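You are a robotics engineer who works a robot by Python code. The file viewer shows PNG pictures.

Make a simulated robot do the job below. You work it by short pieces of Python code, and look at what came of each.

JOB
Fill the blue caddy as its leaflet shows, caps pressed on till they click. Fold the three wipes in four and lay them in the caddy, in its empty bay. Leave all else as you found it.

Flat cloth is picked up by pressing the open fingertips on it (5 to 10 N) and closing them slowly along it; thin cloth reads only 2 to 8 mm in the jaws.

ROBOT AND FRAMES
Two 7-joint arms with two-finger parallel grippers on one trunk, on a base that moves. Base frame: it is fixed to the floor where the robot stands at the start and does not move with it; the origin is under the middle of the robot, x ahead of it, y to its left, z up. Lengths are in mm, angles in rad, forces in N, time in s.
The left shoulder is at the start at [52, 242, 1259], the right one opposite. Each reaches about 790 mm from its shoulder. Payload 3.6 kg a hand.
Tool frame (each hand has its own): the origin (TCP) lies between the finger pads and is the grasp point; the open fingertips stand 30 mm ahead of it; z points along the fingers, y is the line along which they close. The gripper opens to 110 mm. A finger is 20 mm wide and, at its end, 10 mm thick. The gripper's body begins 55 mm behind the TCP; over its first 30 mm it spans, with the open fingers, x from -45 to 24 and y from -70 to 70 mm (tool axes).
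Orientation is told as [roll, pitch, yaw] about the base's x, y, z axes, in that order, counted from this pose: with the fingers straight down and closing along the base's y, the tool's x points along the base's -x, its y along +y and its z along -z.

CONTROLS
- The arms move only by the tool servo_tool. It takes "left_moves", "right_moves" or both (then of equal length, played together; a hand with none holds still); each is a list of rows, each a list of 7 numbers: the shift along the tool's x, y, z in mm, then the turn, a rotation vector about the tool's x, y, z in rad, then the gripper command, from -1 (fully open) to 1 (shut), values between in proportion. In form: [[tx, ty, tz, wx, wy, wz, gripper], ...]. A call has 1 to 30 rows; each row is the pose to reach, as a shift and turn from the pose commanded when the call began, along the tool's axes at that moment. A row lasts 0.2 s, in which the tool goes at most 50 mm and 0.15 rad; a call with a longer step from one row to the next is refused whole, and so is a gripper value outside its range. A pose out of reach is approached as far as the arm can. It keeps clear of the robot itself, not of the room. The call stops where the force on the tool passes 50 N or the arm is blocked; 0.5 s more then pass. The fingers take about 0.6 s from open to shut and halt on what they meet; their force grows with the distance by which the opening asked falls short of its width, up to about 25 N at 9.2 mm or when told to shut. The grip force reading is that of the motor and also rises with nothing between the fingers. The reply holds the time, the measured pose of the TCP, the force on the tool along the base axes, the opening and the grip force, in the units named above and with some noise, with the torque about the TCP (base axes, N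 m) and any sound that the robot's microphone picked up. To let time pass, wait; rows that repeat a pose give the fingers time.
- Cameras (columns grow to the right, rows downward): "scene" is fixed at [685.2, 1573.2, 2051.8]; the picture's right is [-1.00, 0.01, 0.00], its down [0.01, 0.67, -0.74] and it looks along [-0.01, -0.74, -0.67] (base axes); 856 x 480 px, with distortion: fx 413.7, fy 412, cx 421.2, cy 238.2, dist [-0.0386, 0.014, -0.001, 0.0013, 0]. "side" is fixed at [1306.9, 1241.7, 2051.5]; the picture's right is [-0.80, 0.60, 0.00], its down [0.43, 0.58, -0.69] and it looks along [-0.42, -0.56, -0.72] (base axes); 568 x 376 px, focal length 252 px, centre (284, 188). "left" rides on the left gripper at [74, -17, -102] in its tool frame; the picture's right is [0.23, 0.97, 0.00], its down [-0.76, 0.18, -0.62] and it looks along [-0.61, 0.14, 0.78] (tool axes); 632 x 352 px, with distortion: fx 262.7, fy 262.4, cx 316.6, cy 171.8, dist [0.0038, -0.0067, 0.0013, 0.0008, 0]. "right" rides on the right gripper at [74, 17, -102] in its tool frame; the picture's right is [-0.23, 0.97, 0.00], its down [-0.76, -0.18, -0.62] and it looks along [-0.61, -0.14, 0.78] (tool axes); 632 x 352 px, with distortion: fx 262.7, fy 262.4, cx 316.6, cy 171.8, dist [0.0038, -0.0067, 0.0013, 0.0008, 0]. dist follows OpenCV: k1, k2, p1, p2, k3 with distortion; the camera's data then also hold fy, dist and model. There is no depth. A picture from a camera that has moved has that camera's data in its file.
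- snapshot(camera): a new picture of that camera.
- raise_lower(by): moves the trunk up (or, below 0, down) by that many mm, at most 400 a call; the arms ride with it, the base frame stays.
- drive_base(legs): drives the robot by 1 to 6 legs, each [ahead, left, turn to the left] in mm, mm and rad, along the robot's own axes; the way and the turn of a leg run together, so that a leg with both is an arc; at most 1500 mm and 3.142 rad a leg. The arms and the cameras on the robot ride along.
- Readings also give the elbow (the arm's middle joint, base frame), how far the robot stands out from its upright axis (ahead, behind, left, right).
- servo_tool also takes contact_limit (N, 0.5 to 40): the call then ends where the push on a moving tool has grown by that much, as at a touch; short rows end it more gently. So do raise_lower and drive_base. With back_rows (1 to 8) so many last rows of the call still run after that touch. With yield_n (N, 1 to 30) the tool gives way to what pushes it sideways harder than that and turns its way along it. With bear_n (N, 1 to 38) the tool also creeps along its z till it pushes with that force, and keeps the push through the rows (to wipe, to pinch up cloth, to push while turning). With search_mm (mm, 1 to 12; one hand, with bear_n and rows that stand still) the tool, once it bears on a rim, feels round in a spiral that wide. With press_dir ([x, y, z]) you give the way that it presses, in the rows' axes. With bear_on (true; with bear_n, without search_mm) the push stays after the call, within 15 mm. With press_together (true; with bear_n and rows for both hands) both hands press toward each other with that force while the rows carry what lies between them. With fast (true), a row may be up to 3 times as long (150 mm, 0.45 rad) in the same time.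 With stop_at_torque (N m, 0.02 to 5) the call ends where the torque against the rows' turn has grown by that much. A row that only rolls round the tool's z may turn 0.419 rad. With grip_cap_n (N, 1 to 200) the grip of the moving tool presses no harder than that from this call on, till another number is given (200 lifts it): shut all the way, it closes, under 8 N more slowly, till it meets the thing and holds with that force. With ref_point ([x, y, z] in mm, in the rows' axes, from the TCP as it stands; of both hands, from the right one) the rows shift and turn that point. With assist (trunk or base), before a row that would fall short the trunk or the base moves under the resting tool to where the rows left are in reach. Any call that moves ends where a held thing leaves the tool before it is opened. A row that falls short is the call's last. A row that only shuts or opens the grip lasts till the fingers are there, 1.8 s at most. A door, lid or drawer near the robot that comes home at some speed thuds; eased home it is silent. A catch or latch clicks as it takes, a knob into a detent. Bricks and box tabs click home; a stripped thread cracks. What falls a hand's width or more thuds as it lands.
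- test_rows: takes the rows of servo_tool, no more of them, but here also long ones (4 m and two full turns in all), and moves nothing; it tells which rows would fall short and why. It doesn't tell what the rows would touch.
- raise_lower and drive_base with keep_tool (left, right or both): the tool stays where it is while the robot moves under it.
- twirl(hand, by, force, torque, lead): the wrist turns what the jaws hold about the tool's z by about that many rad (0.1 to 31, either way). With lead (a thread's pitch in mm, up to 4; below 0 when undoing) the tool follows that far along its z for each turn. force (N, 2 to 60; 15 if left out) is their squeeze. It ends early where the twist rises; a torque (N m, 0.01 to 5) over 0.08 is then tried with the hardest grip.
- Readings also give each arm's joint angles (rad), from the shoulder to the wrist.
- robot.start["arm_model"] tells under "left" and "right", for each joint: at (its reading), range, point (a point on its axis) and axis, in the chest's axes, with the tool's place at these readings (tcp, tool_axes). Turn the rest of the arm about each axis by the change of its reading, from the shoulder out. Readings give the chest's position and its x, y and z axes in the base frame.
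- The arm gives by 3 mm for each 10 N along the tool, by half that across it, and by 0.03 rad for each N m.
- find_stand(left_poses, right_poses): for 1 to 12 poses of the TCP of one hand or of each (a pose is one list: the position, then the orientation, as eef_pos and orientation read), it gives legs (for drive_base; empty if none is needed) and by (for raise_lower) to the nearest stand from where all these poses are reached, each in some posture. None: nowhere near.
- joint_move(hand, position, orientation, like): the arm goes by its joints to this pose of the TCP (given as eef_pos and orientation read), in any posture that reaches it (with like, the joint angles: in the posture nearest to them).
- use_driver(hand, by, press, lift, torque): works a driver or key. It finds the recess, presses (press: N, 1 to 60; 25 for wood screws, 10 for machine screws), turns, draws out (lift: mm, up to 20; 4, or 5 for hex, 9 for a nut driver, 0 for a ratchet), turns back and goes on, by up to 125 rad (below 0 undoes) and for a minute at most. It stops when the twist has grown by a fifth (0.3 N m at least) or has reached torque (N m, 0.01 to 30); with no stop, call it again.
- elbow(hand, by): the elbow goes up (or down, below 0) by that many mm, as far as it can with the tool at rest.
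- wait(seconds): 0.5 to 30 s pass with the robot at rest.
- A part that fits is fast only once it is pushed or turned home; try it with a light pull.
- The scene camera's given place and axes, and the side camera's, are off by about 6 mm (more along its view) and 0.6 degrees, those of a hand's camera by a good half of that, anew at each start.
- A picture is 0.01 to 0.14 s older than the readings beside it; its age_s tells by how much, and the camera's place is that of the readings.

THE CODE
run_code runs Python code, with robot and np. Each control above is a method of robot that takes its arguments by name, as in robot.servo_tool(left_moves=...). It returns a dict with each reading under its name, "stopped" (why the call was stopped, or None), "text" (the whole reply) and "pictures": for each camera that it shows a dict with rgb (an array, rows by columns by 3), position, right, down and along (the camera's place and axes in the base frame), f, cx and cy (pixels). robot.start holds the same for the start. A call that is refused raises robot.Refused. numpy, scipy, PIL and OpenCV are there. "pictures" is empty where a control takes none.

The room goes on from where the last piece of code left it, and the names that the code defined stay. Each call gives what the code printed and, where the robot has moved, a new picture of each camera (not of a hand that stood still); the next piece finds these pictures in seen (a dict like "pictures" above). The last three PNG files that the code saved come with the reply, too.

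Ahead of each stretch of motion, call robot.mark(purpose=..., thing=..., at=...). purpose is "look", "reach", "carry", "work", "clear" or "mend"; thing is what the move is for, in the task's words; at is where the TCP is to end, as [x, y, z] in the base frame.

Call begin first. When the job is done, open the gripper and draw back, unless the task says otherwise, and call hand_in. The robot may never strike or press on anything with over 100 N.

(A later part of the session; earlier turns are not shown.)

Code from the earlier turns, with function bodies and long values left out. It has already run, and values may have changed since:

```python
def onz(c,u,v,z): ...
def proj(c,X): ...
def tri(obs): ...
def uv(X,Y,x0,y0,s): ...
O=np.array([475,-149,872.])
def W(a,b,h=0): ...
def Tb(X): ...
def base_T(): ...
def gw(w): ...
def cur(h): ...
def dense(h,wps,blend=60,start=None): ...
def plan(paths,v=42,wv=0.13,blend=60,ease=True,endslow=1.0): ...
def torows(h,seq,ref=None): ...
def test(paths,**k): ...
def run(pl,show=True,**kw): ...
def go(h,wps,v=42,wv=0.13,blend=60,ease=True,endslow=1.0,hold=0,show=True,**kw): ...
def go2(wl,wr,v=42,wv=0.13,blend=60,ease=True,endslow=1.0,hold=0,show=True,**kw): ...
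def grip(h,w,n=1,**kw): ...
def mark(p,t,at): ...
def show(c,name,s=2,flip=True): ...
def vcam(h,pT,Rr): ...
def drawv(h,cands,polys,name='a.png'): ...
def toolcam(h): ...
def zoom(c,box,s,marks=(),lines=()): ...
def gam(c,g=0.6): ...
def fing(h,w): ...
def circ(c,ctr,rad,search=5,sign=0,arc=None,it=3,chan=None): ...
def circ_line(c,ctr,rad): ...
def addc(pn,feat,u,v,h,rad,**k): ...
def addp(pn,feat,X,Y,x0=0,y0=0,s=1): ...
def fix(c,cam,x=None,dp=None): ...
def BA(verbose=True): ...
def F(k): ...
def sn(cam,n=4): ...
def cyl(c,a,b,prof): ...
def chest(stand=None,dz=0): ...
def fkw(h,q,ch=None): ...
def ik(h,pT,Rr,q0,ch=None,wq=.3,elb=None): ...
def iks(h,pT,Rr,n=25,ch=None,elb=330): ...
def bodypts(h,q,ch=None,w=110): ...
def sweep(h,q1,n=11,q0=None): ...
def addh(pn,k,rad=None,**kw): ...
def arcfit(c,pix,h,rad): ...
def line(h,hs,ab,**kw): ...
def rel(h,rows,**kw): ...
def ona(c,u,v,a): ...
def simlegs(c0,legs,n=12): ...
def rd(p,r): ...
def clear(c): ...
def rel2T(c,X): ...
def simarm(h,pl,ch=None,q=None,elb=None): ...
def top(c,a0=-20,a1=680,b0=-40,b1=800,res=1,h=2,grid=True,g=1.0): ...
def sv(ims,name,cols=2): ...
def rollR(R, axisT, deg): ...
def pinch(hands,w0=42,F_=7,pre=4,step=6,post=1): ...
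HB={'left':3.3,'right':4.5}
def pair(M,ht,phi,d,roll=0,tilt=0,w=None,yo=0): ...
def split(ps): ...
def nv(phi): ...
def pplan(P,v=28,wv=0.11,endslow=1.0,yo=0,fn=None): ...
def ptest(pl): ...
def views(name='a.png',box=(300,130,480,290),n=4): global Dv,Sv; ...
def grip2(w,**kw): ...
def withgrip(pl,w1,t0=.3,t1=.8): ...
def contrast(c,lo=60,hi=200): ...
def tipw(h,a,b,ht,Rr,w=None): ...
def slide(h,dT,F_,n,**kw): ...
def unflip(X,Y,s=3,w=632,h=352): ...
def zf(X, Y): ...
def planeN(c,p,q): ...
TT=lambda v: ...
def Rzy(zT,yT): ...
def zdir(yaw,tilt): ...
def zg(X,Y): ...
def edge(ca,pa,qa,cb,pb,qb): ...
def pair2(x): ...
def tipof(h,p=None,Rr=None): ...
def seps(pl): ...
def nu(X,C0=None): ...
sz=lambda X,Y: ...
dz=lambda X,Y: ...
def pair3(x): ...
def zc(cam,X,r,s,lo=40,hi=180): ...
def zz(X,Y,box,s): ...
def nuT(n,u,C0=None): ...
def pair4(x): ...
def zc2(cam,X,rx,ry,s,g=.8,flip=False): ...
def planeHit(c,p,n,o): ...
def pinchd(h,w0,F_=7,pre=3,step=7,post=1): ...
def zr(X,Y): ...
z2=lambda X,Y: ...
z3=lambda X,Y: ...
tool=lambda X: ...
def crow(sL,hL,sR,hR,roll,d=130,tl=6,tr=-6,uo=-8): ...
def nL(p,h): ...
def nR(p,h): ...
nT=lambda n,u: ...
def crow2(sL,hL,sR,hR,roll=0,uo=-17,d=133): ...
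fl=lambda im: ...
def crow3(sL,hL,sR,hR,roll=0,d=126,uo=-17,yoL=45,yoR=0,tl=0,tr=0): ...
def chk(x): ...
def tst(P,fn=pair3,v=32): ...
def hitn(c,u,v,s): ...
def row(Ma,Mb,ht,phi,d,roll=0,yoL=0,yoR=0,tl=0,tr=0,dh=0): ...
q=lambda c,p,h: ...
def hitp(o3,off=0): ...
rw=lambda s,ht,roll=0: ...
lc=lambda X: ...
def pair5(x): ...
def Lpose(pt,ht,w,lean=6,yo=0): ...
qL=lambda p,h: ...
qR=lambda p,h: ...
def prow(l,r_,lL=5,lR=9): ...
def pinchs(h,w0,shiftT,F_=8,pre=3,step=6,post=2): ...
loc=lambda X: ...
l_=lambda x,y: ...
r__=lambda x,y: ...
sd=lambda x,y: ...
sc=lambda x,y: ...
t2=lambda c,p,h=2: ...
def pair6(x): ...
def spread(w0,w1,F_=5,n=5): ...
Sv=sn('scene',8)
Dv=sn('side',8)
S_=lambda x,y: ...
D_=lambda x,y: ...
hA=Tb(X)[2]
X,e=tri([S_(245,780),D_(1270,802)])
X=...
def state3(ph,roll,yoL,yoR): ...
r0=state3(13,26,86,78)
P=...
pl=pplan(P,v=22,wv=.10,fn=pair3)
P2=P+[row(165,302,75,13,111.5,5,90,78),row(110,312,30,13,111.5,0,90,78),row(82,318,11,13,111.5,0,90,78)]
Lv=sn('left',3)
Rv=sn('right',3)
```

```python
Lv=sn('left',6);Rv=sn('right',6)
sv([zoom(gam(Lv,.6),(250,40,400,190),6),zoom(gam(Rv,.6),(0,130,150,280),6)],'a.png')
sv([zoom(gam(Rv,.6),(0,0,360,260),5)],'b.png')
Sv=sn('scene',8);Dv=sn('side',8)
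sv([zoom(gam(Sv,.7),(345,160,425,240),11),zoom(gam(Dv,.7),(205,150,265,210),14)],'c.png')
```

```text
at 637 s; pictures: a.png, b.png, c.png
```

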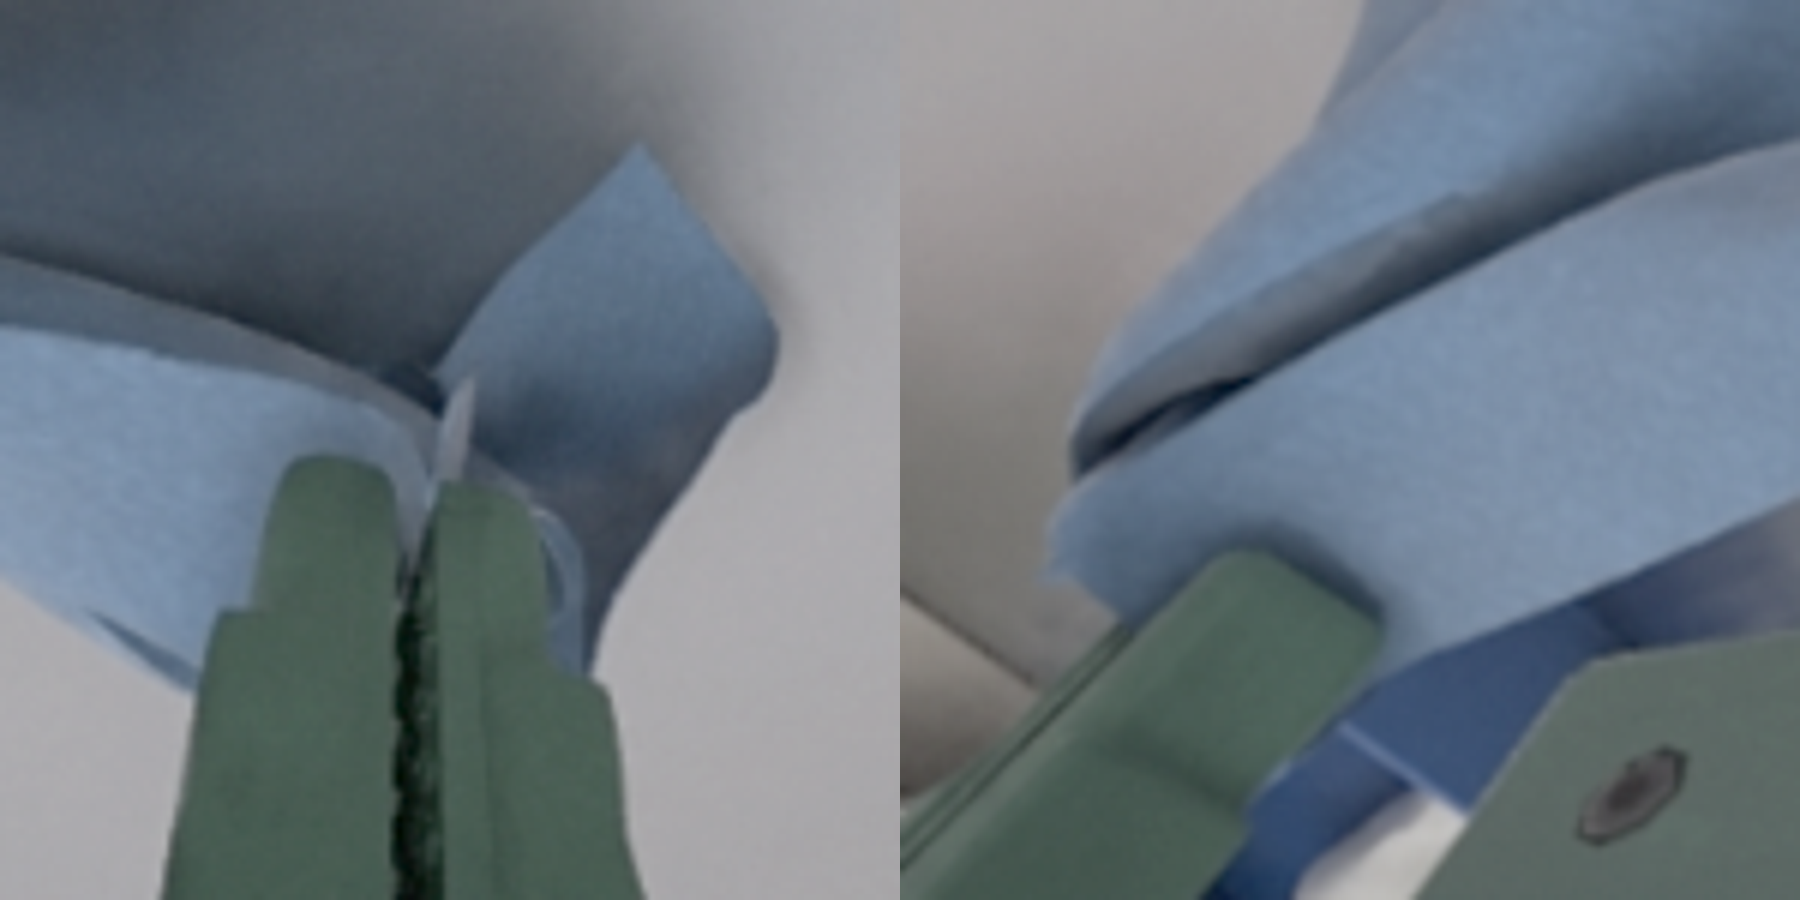

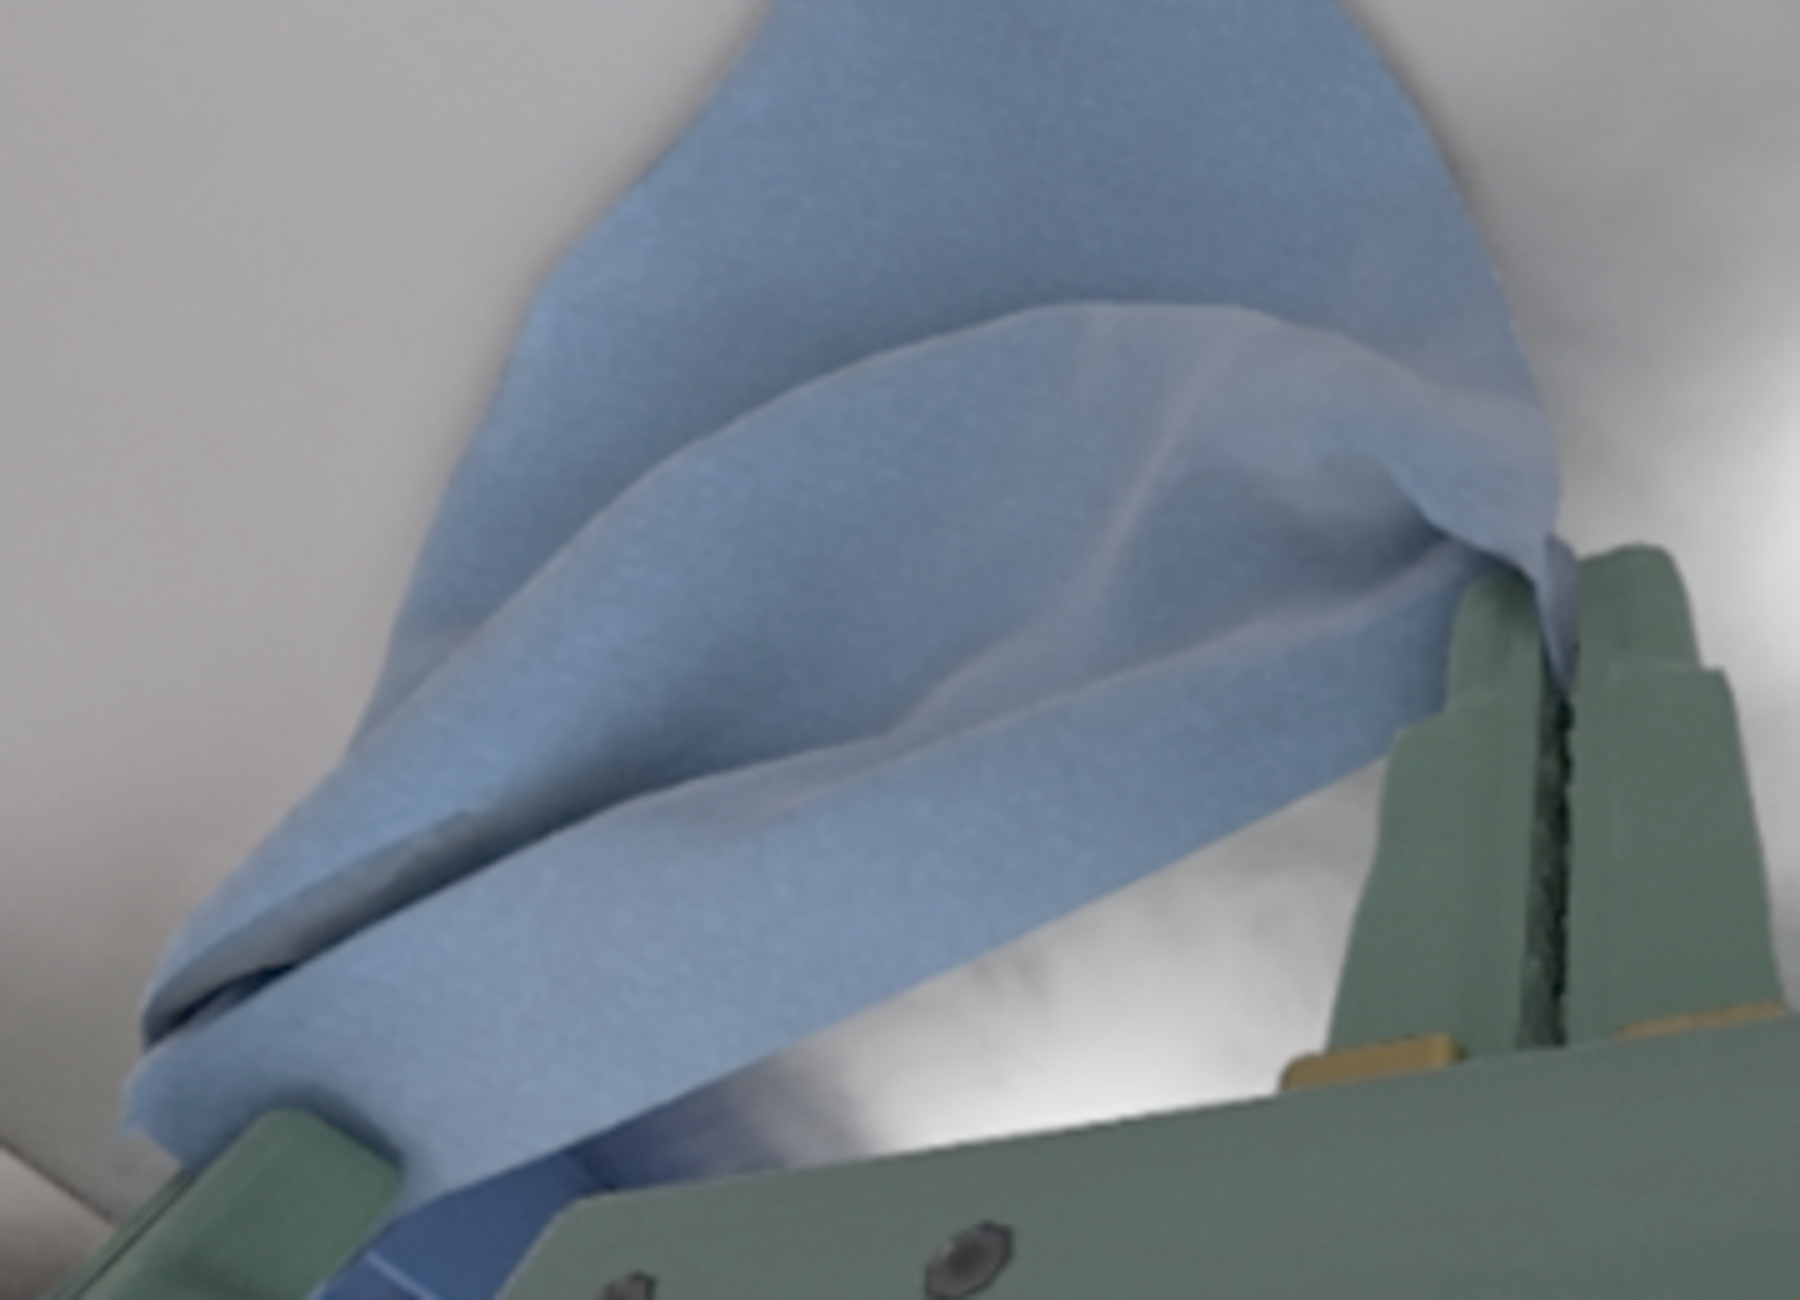

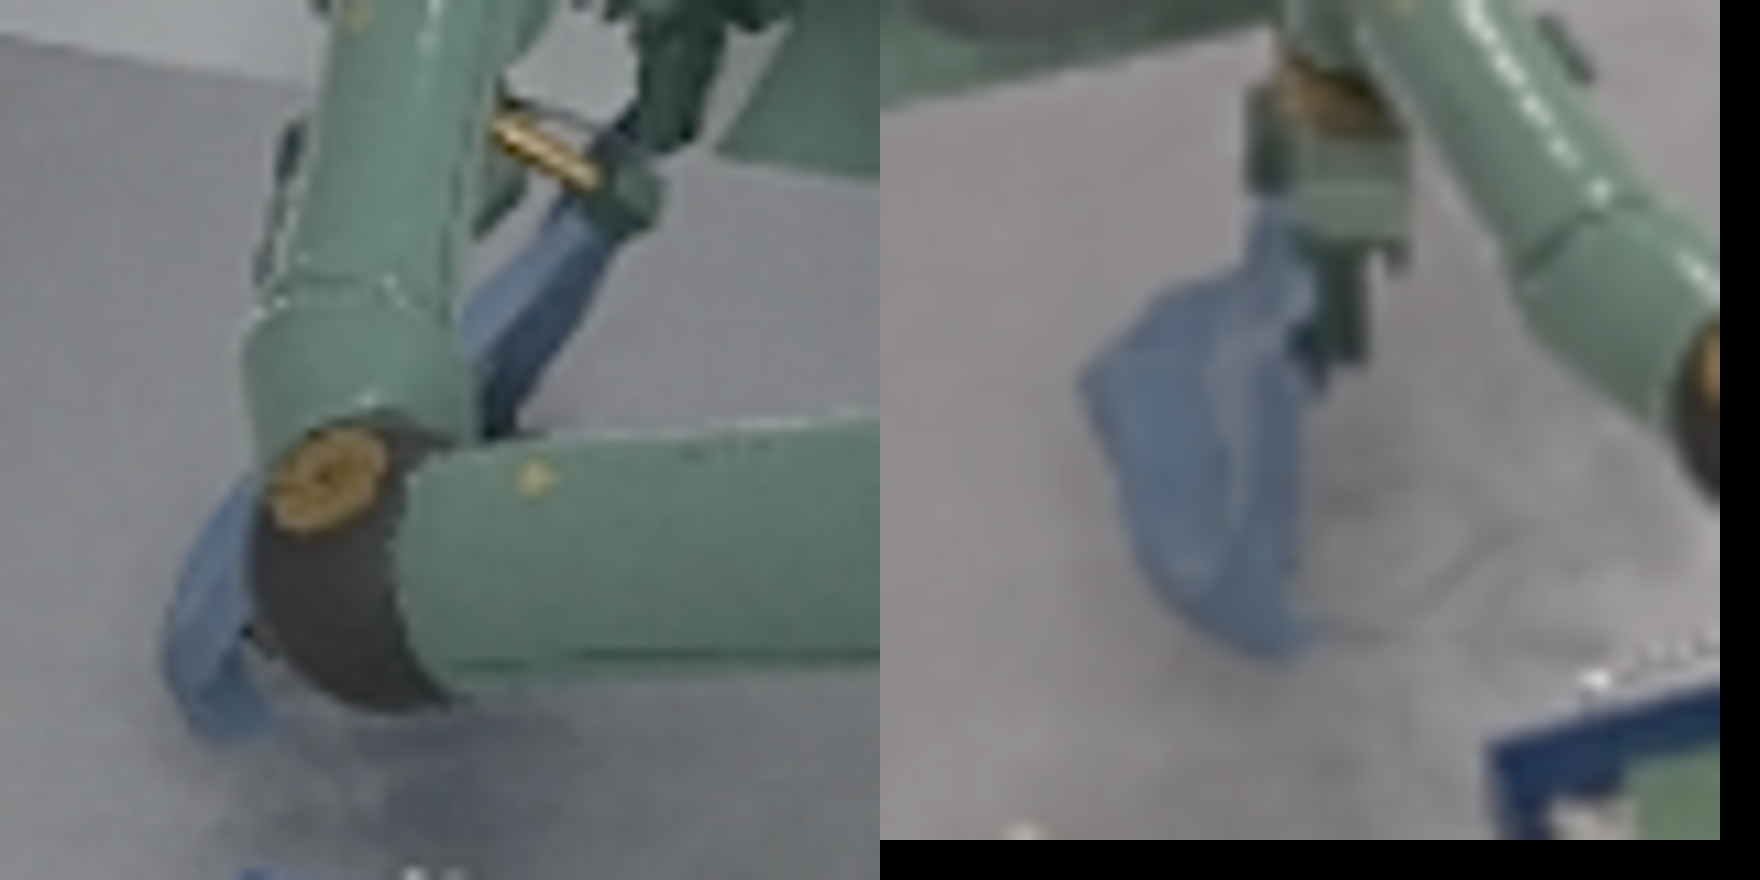

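```python
for n,p in(('corner',(640,145)),('edge1',(500,280)),('edge1b',(440,372)),('edge2',(778,335)),('edge2b',(735,415)),('sil',(600,620))):
    print(n,[Tb(onz(Lv,*uv(*p,250,40,6),O[2]+hh)).round() for hh in (3,20,40)])
X,e=tri([(Lv,*uv(640,145,250,40,6)),(Dv,*uv(1325-880,632,205,150,14))]);print(Tb(X).round(),e)
X,e=tri([(Lv,*uv(778,335,250,40,6)),(Dv,*uv(1280-880,660,205,150,14))]);print(Tb(X).round(),e)
for p in ((1080,380),(1160,295),(1130,520),(1170,600),(1280,660)): print(p,Tb(onz(Dv,*uv(p[0]-880,p[1],205,150,14),O[2]+3)).round())
for p in ((770,0),(640,180),(545,290),(1340,0),(1440,140)): print(p,Tb(onz(Rv,*uv(*p,0,0,5),O[2]+3)).round())
print(tipof('left'),tipof('right'))
```

```text
corner [array([300., 436.,   3.]), array([291., 434.,  20.]), array([281., 432.,  40.])]
edge1 [array([326., 414.,   3.]), array([315., 413.,  20.]), array([303., 413.,  40.])]
edge1b [array([346., 403.,   3.]), array([334., 404.,  20.]), array([320., 404.,  40.])]
edge2 [array([336., 465.,   3.]), array([325., 461.,  20.]), array([312., 457.,  40.])]
edge2b [array([354., 460.,   3.]), array([341., 457.,  20.]), array([327., 453.,  40.])]
sil [array([409., 440.,   3.]), array([393., 438.,  20.]), array([374., 435.,  40.])]
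[303. 436.  -0.] [1.4841334384008626, 1.4841334384010851]
[328. 462.  17.] [0.9378198750169414, 0.9378198750169181]
(1080, 380) [382. 231.   3.]
(1160, 295) [334. 183.   3.]
(1130, 520) [376. 336.   3.]
(1170, 600) [368. 394.   3.]
(1280, 660) [328. 448.   3.]
(770, 0) [381. 272.   3.]
(640, 180) [379. 320.   3.]
(545, 290) [380. 356.   3.]
(1340, 0) [313. 185.   3.]
(1440, 140) [284. 185.   3.]
[269.35846997 401.71338087 139.89229255] [219.62178513 183.52738114 140.1324282 ]
at 637 s; pictures: none, as the robot has not moved
```

```python
r0=state3(13,12,90,78)
P=[r0,row(200,262,152,11,111.5,9,89,76),row(135,240,140,8,111.5,5,88,74)]
pl=pplan(P,v=22,wv=.10,fn=pair3)
P2=P+[row(88,240,70,6,111.5,2,88,72),row(58,245,11,5,111.5,0,88,72)]
ptest(pplan(P2,v=30,wv=.10,fn=pair3))
if ptest(pl):
    mark('carry','blue wipe',(132,240,172))
    r=run(pl)
Lv=sn('left',3);Rv=sn('right',3)
sv([gam(Lv,.7)['rgb'],gam(Rv,.7)['rgb']],'b.png')
Sv=sn('scene',6);Dv=sn('side',6)
sv([zoom(gam(Sv,.7),(355,150,435,230),11),zoom(gam(Dv,.7),(210,140,270,200),14)],'c.png')
```

```text
12 rows: every row is in reach
8 rows: every row is in reach
t=638.9 stopped=None
 left: T[147.8 351.4 173.6] o[ 0.    -0.091 -0.177] F[ 0.9  0.2 -0.3] w=2.1 g=25.0 el[140. 641. 325.] q[ 1.36 -0.05 -1.45  1.69  1.94 -2.14  2.25]
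 right: T[116.8 130.3 173.7] o[-0.021  0.087  2.72 ] F[ 0.5 -0.2  0.7] w=1.9 g=3.0 el[-73. -97. 397.] q[ 1.5   1.37 -1.6   2.4   1.86 -1.73 -1.15]
  | left joints allow a turn about the tool's z of: [5.585, -0.873]
  | right joints allow a turn about the tool's z of: [4.189, -1.745]
at 640 s; pictures: scene, right, left, side, b.png, c.png
```

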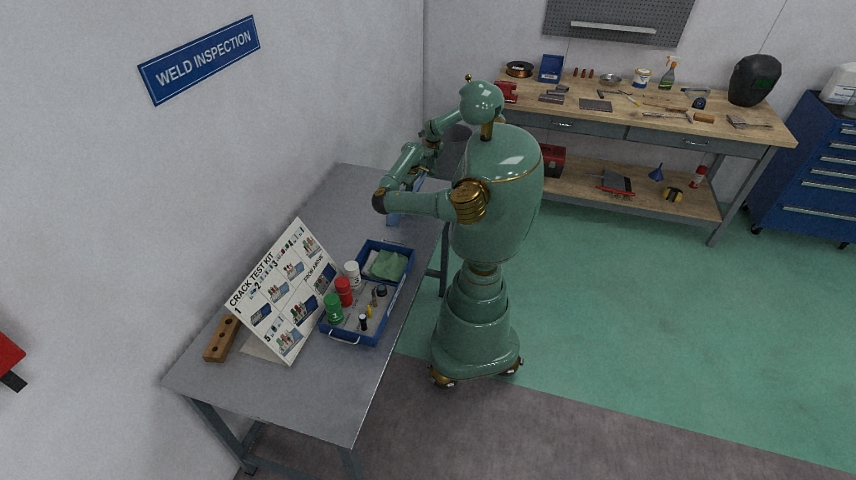

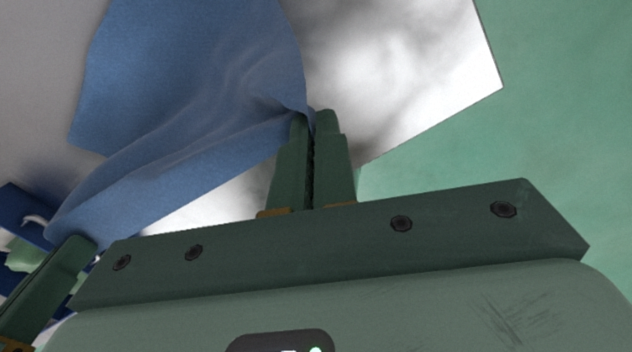

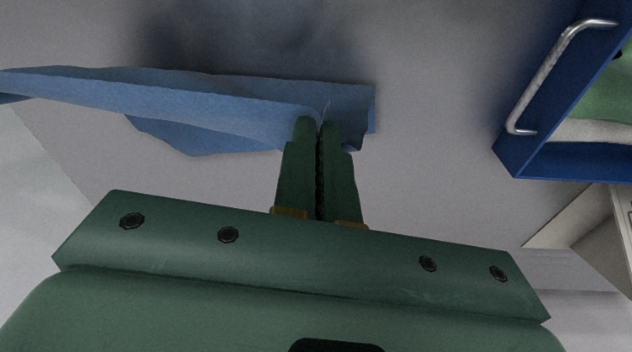

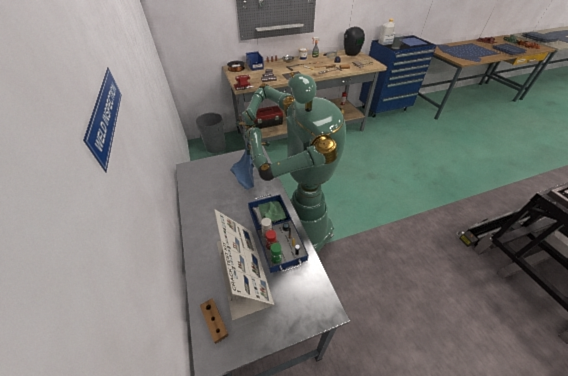

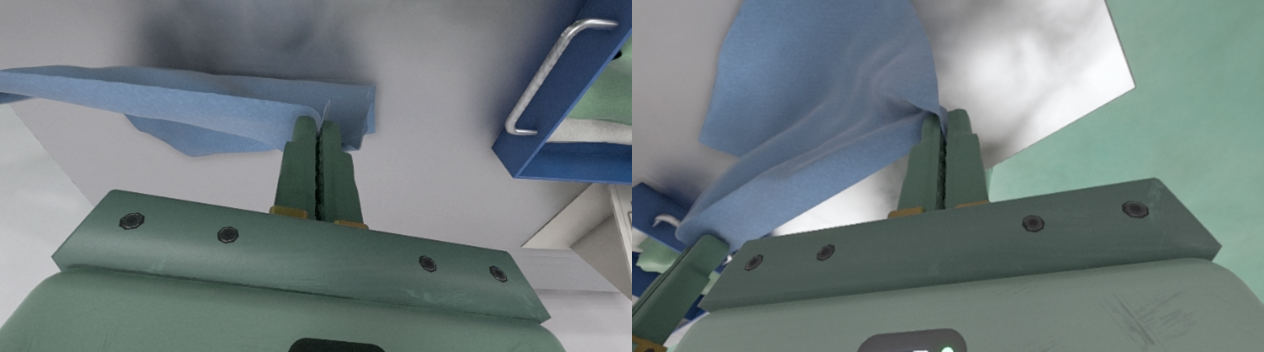

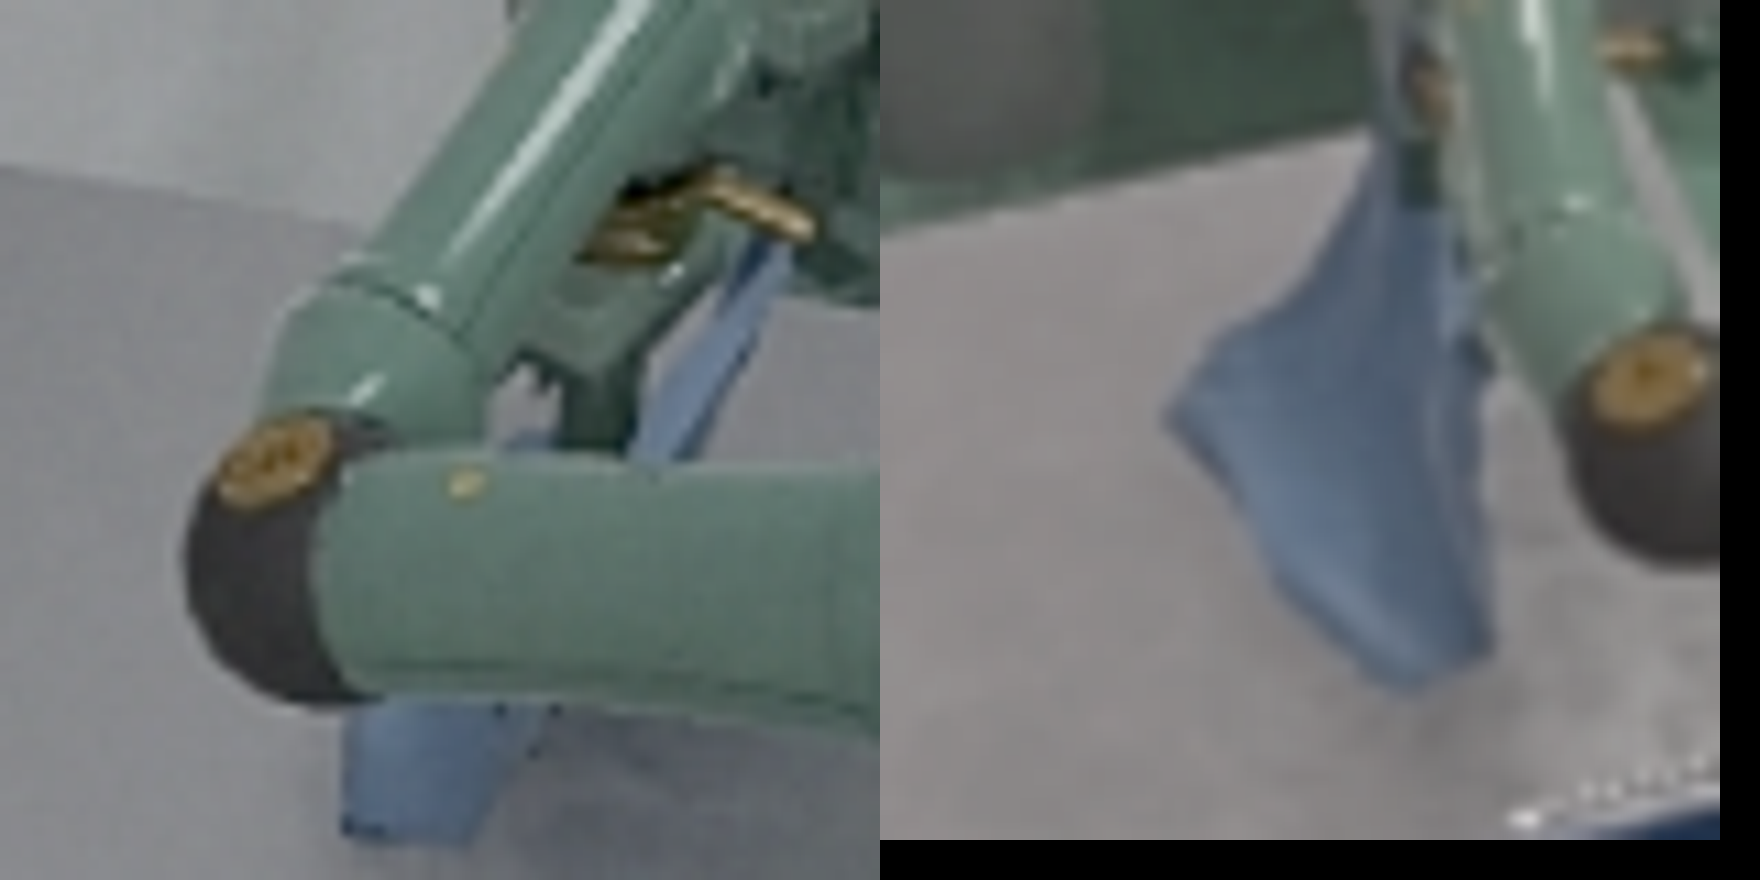

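```python
Lv=sn('left',6);Rv=sn('right',6)
sv([zoom(gam(Lv,.55),(100,40,420,190),6)],'a.png')
sv([zoom(gam(Rv,.6),(0,0,360,260),5)],'b.png')
sv([top(Dv,100,400,100,500,.45,3,g=.7),top(Rv,100,400,100,500,.45,3,g=.7)],'c.png')
```

```text
at 640 s; pictures: a.png, b.png, c.png
```

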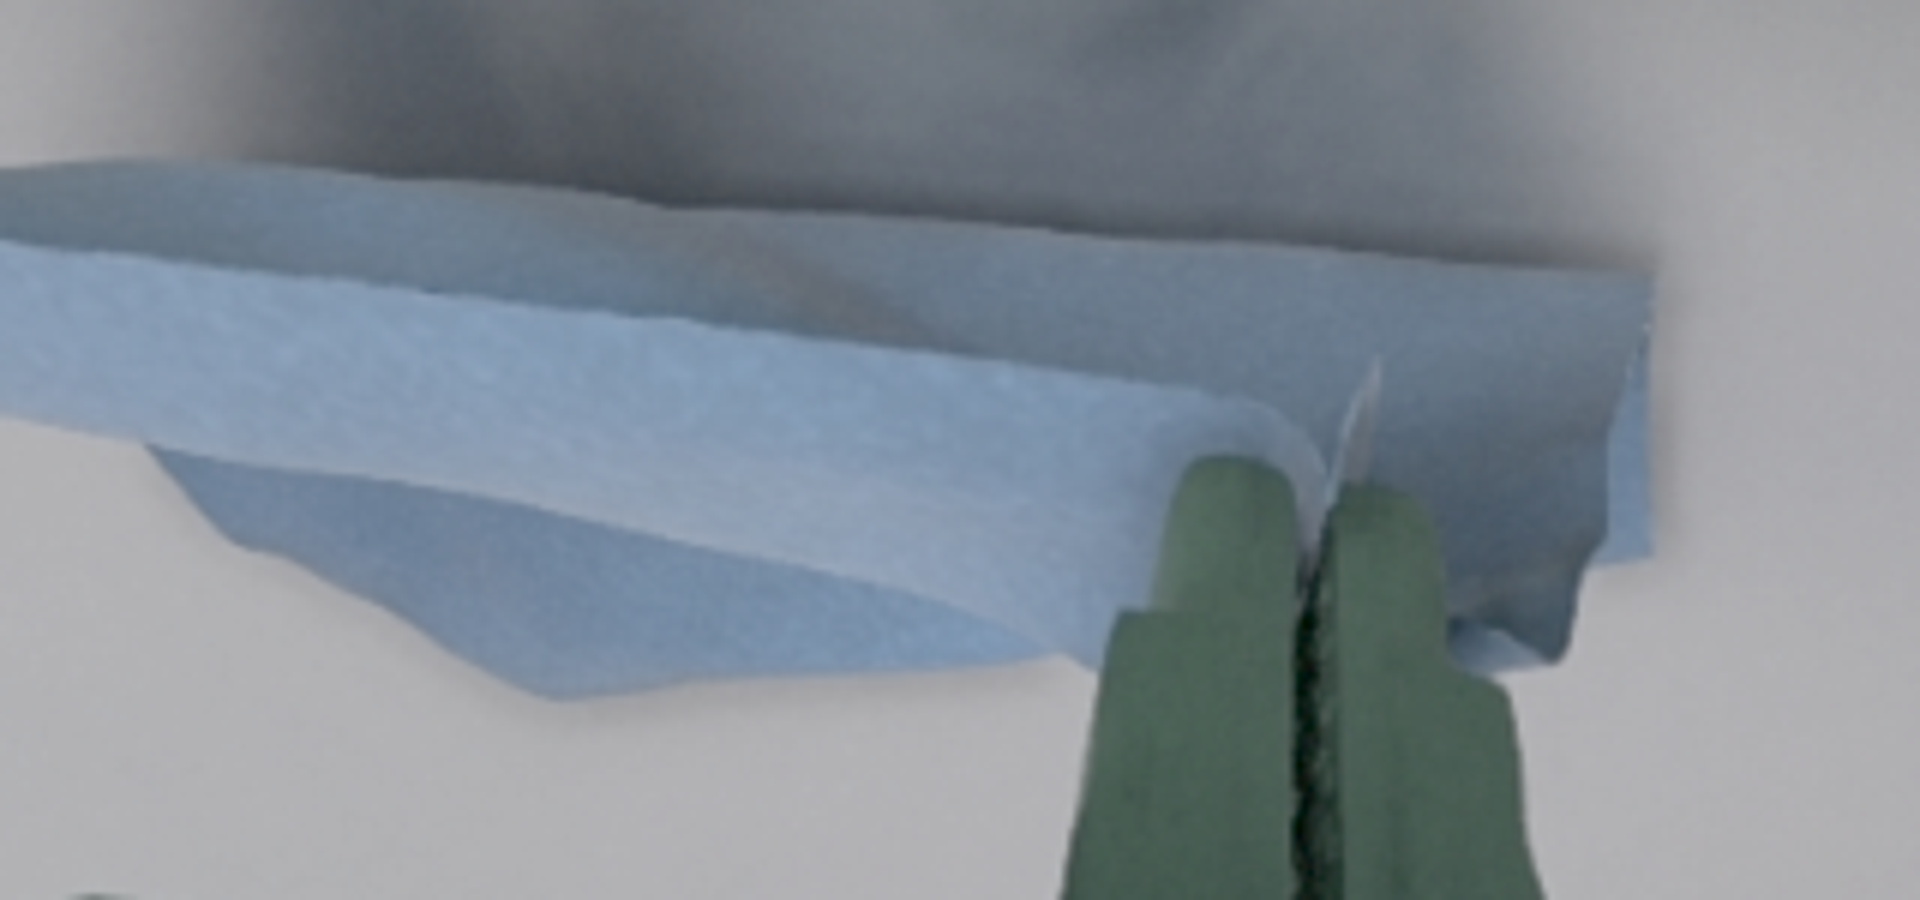

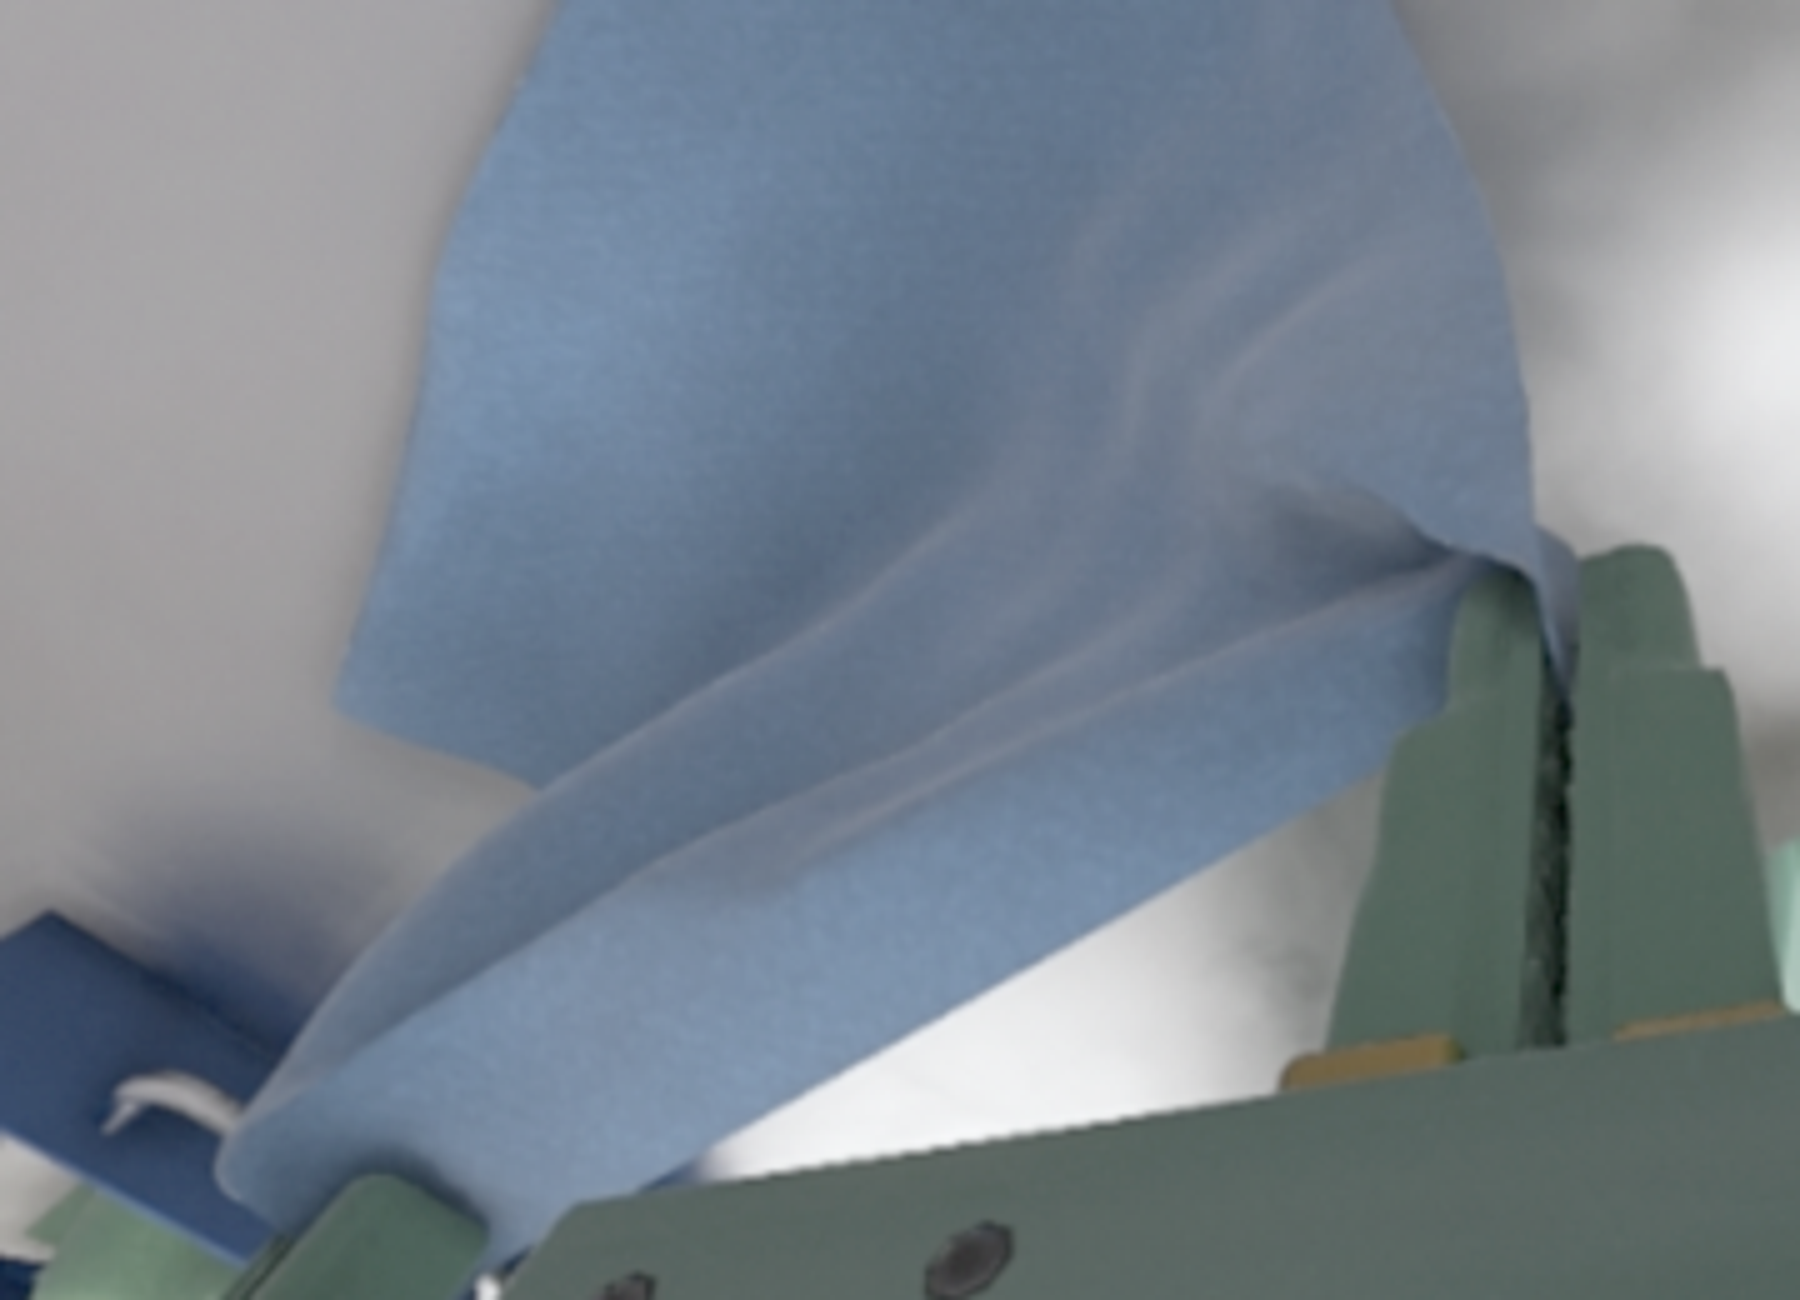

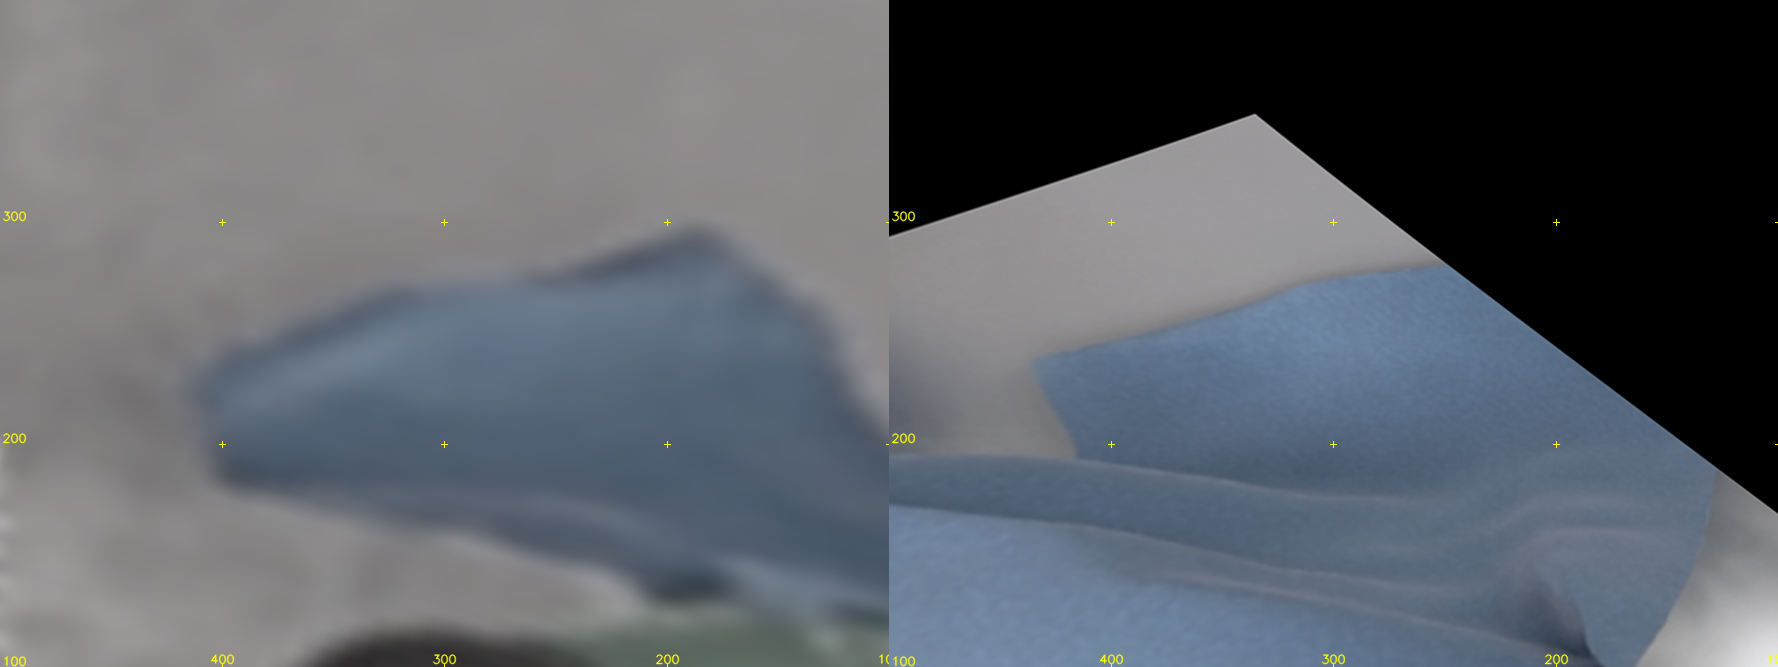

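```python
r0=state3(8,5,88,74)
P=[r0,row(175,250,250,10,111.5,8,88,76),row(270,278,312,12,111.5,16,88,78),row(380,303,312,13,111.5,24,88,78)]
pl=pplan(P,v=28,wv=.10,fn=pair3,endslow=1.5)
if ptest(pl):
    mark('mend','blue wipe',(370,305,342))
    r=run(pl)
Lv=sn('left',3);Rv=sn('right',3)
sv([gam(Lv,.7)['rgb'],gam(Rv,.7)['rgb']],'b.png')
Sv=sn('scene',8);Dv=sn('side',8)
sv([zoom(gam(Sv,.7),(320,130,400,225),11),zoom(gam(Dv,.7),(185,130,245,205),14)],'c.png')
```

```text
15 rows: every row is in reach
t=643.2 stopped=None
 left: T[393.1 414.5 342.9] o[ 0.021 -0.421 -0.266] F[0.3 0.6 0.1] w=2.1 g=25.0 el[152. 642. 406.] q[ 1.59 -0.06 -1.02  1.04  1.62 -2.09  1.38]
 right: T[343.1 197.4 345.1] o[-0.092  0.41   2.691] F[ 1.3 -0.8  0.7] w=1.9 g=3.4 el[ 80.   6. 446.] q[ 1.78  0.77 -1.4   1.7   1.97 -2.   -1.16]
  | left joints allow a turn about the tool's z of: [4.363, -1.571]
  | right joints allow a turn about the tool's z of: [4.363, -1.92]
at 646 s; pictures: scene, right, left, side, b.png, c.png
```

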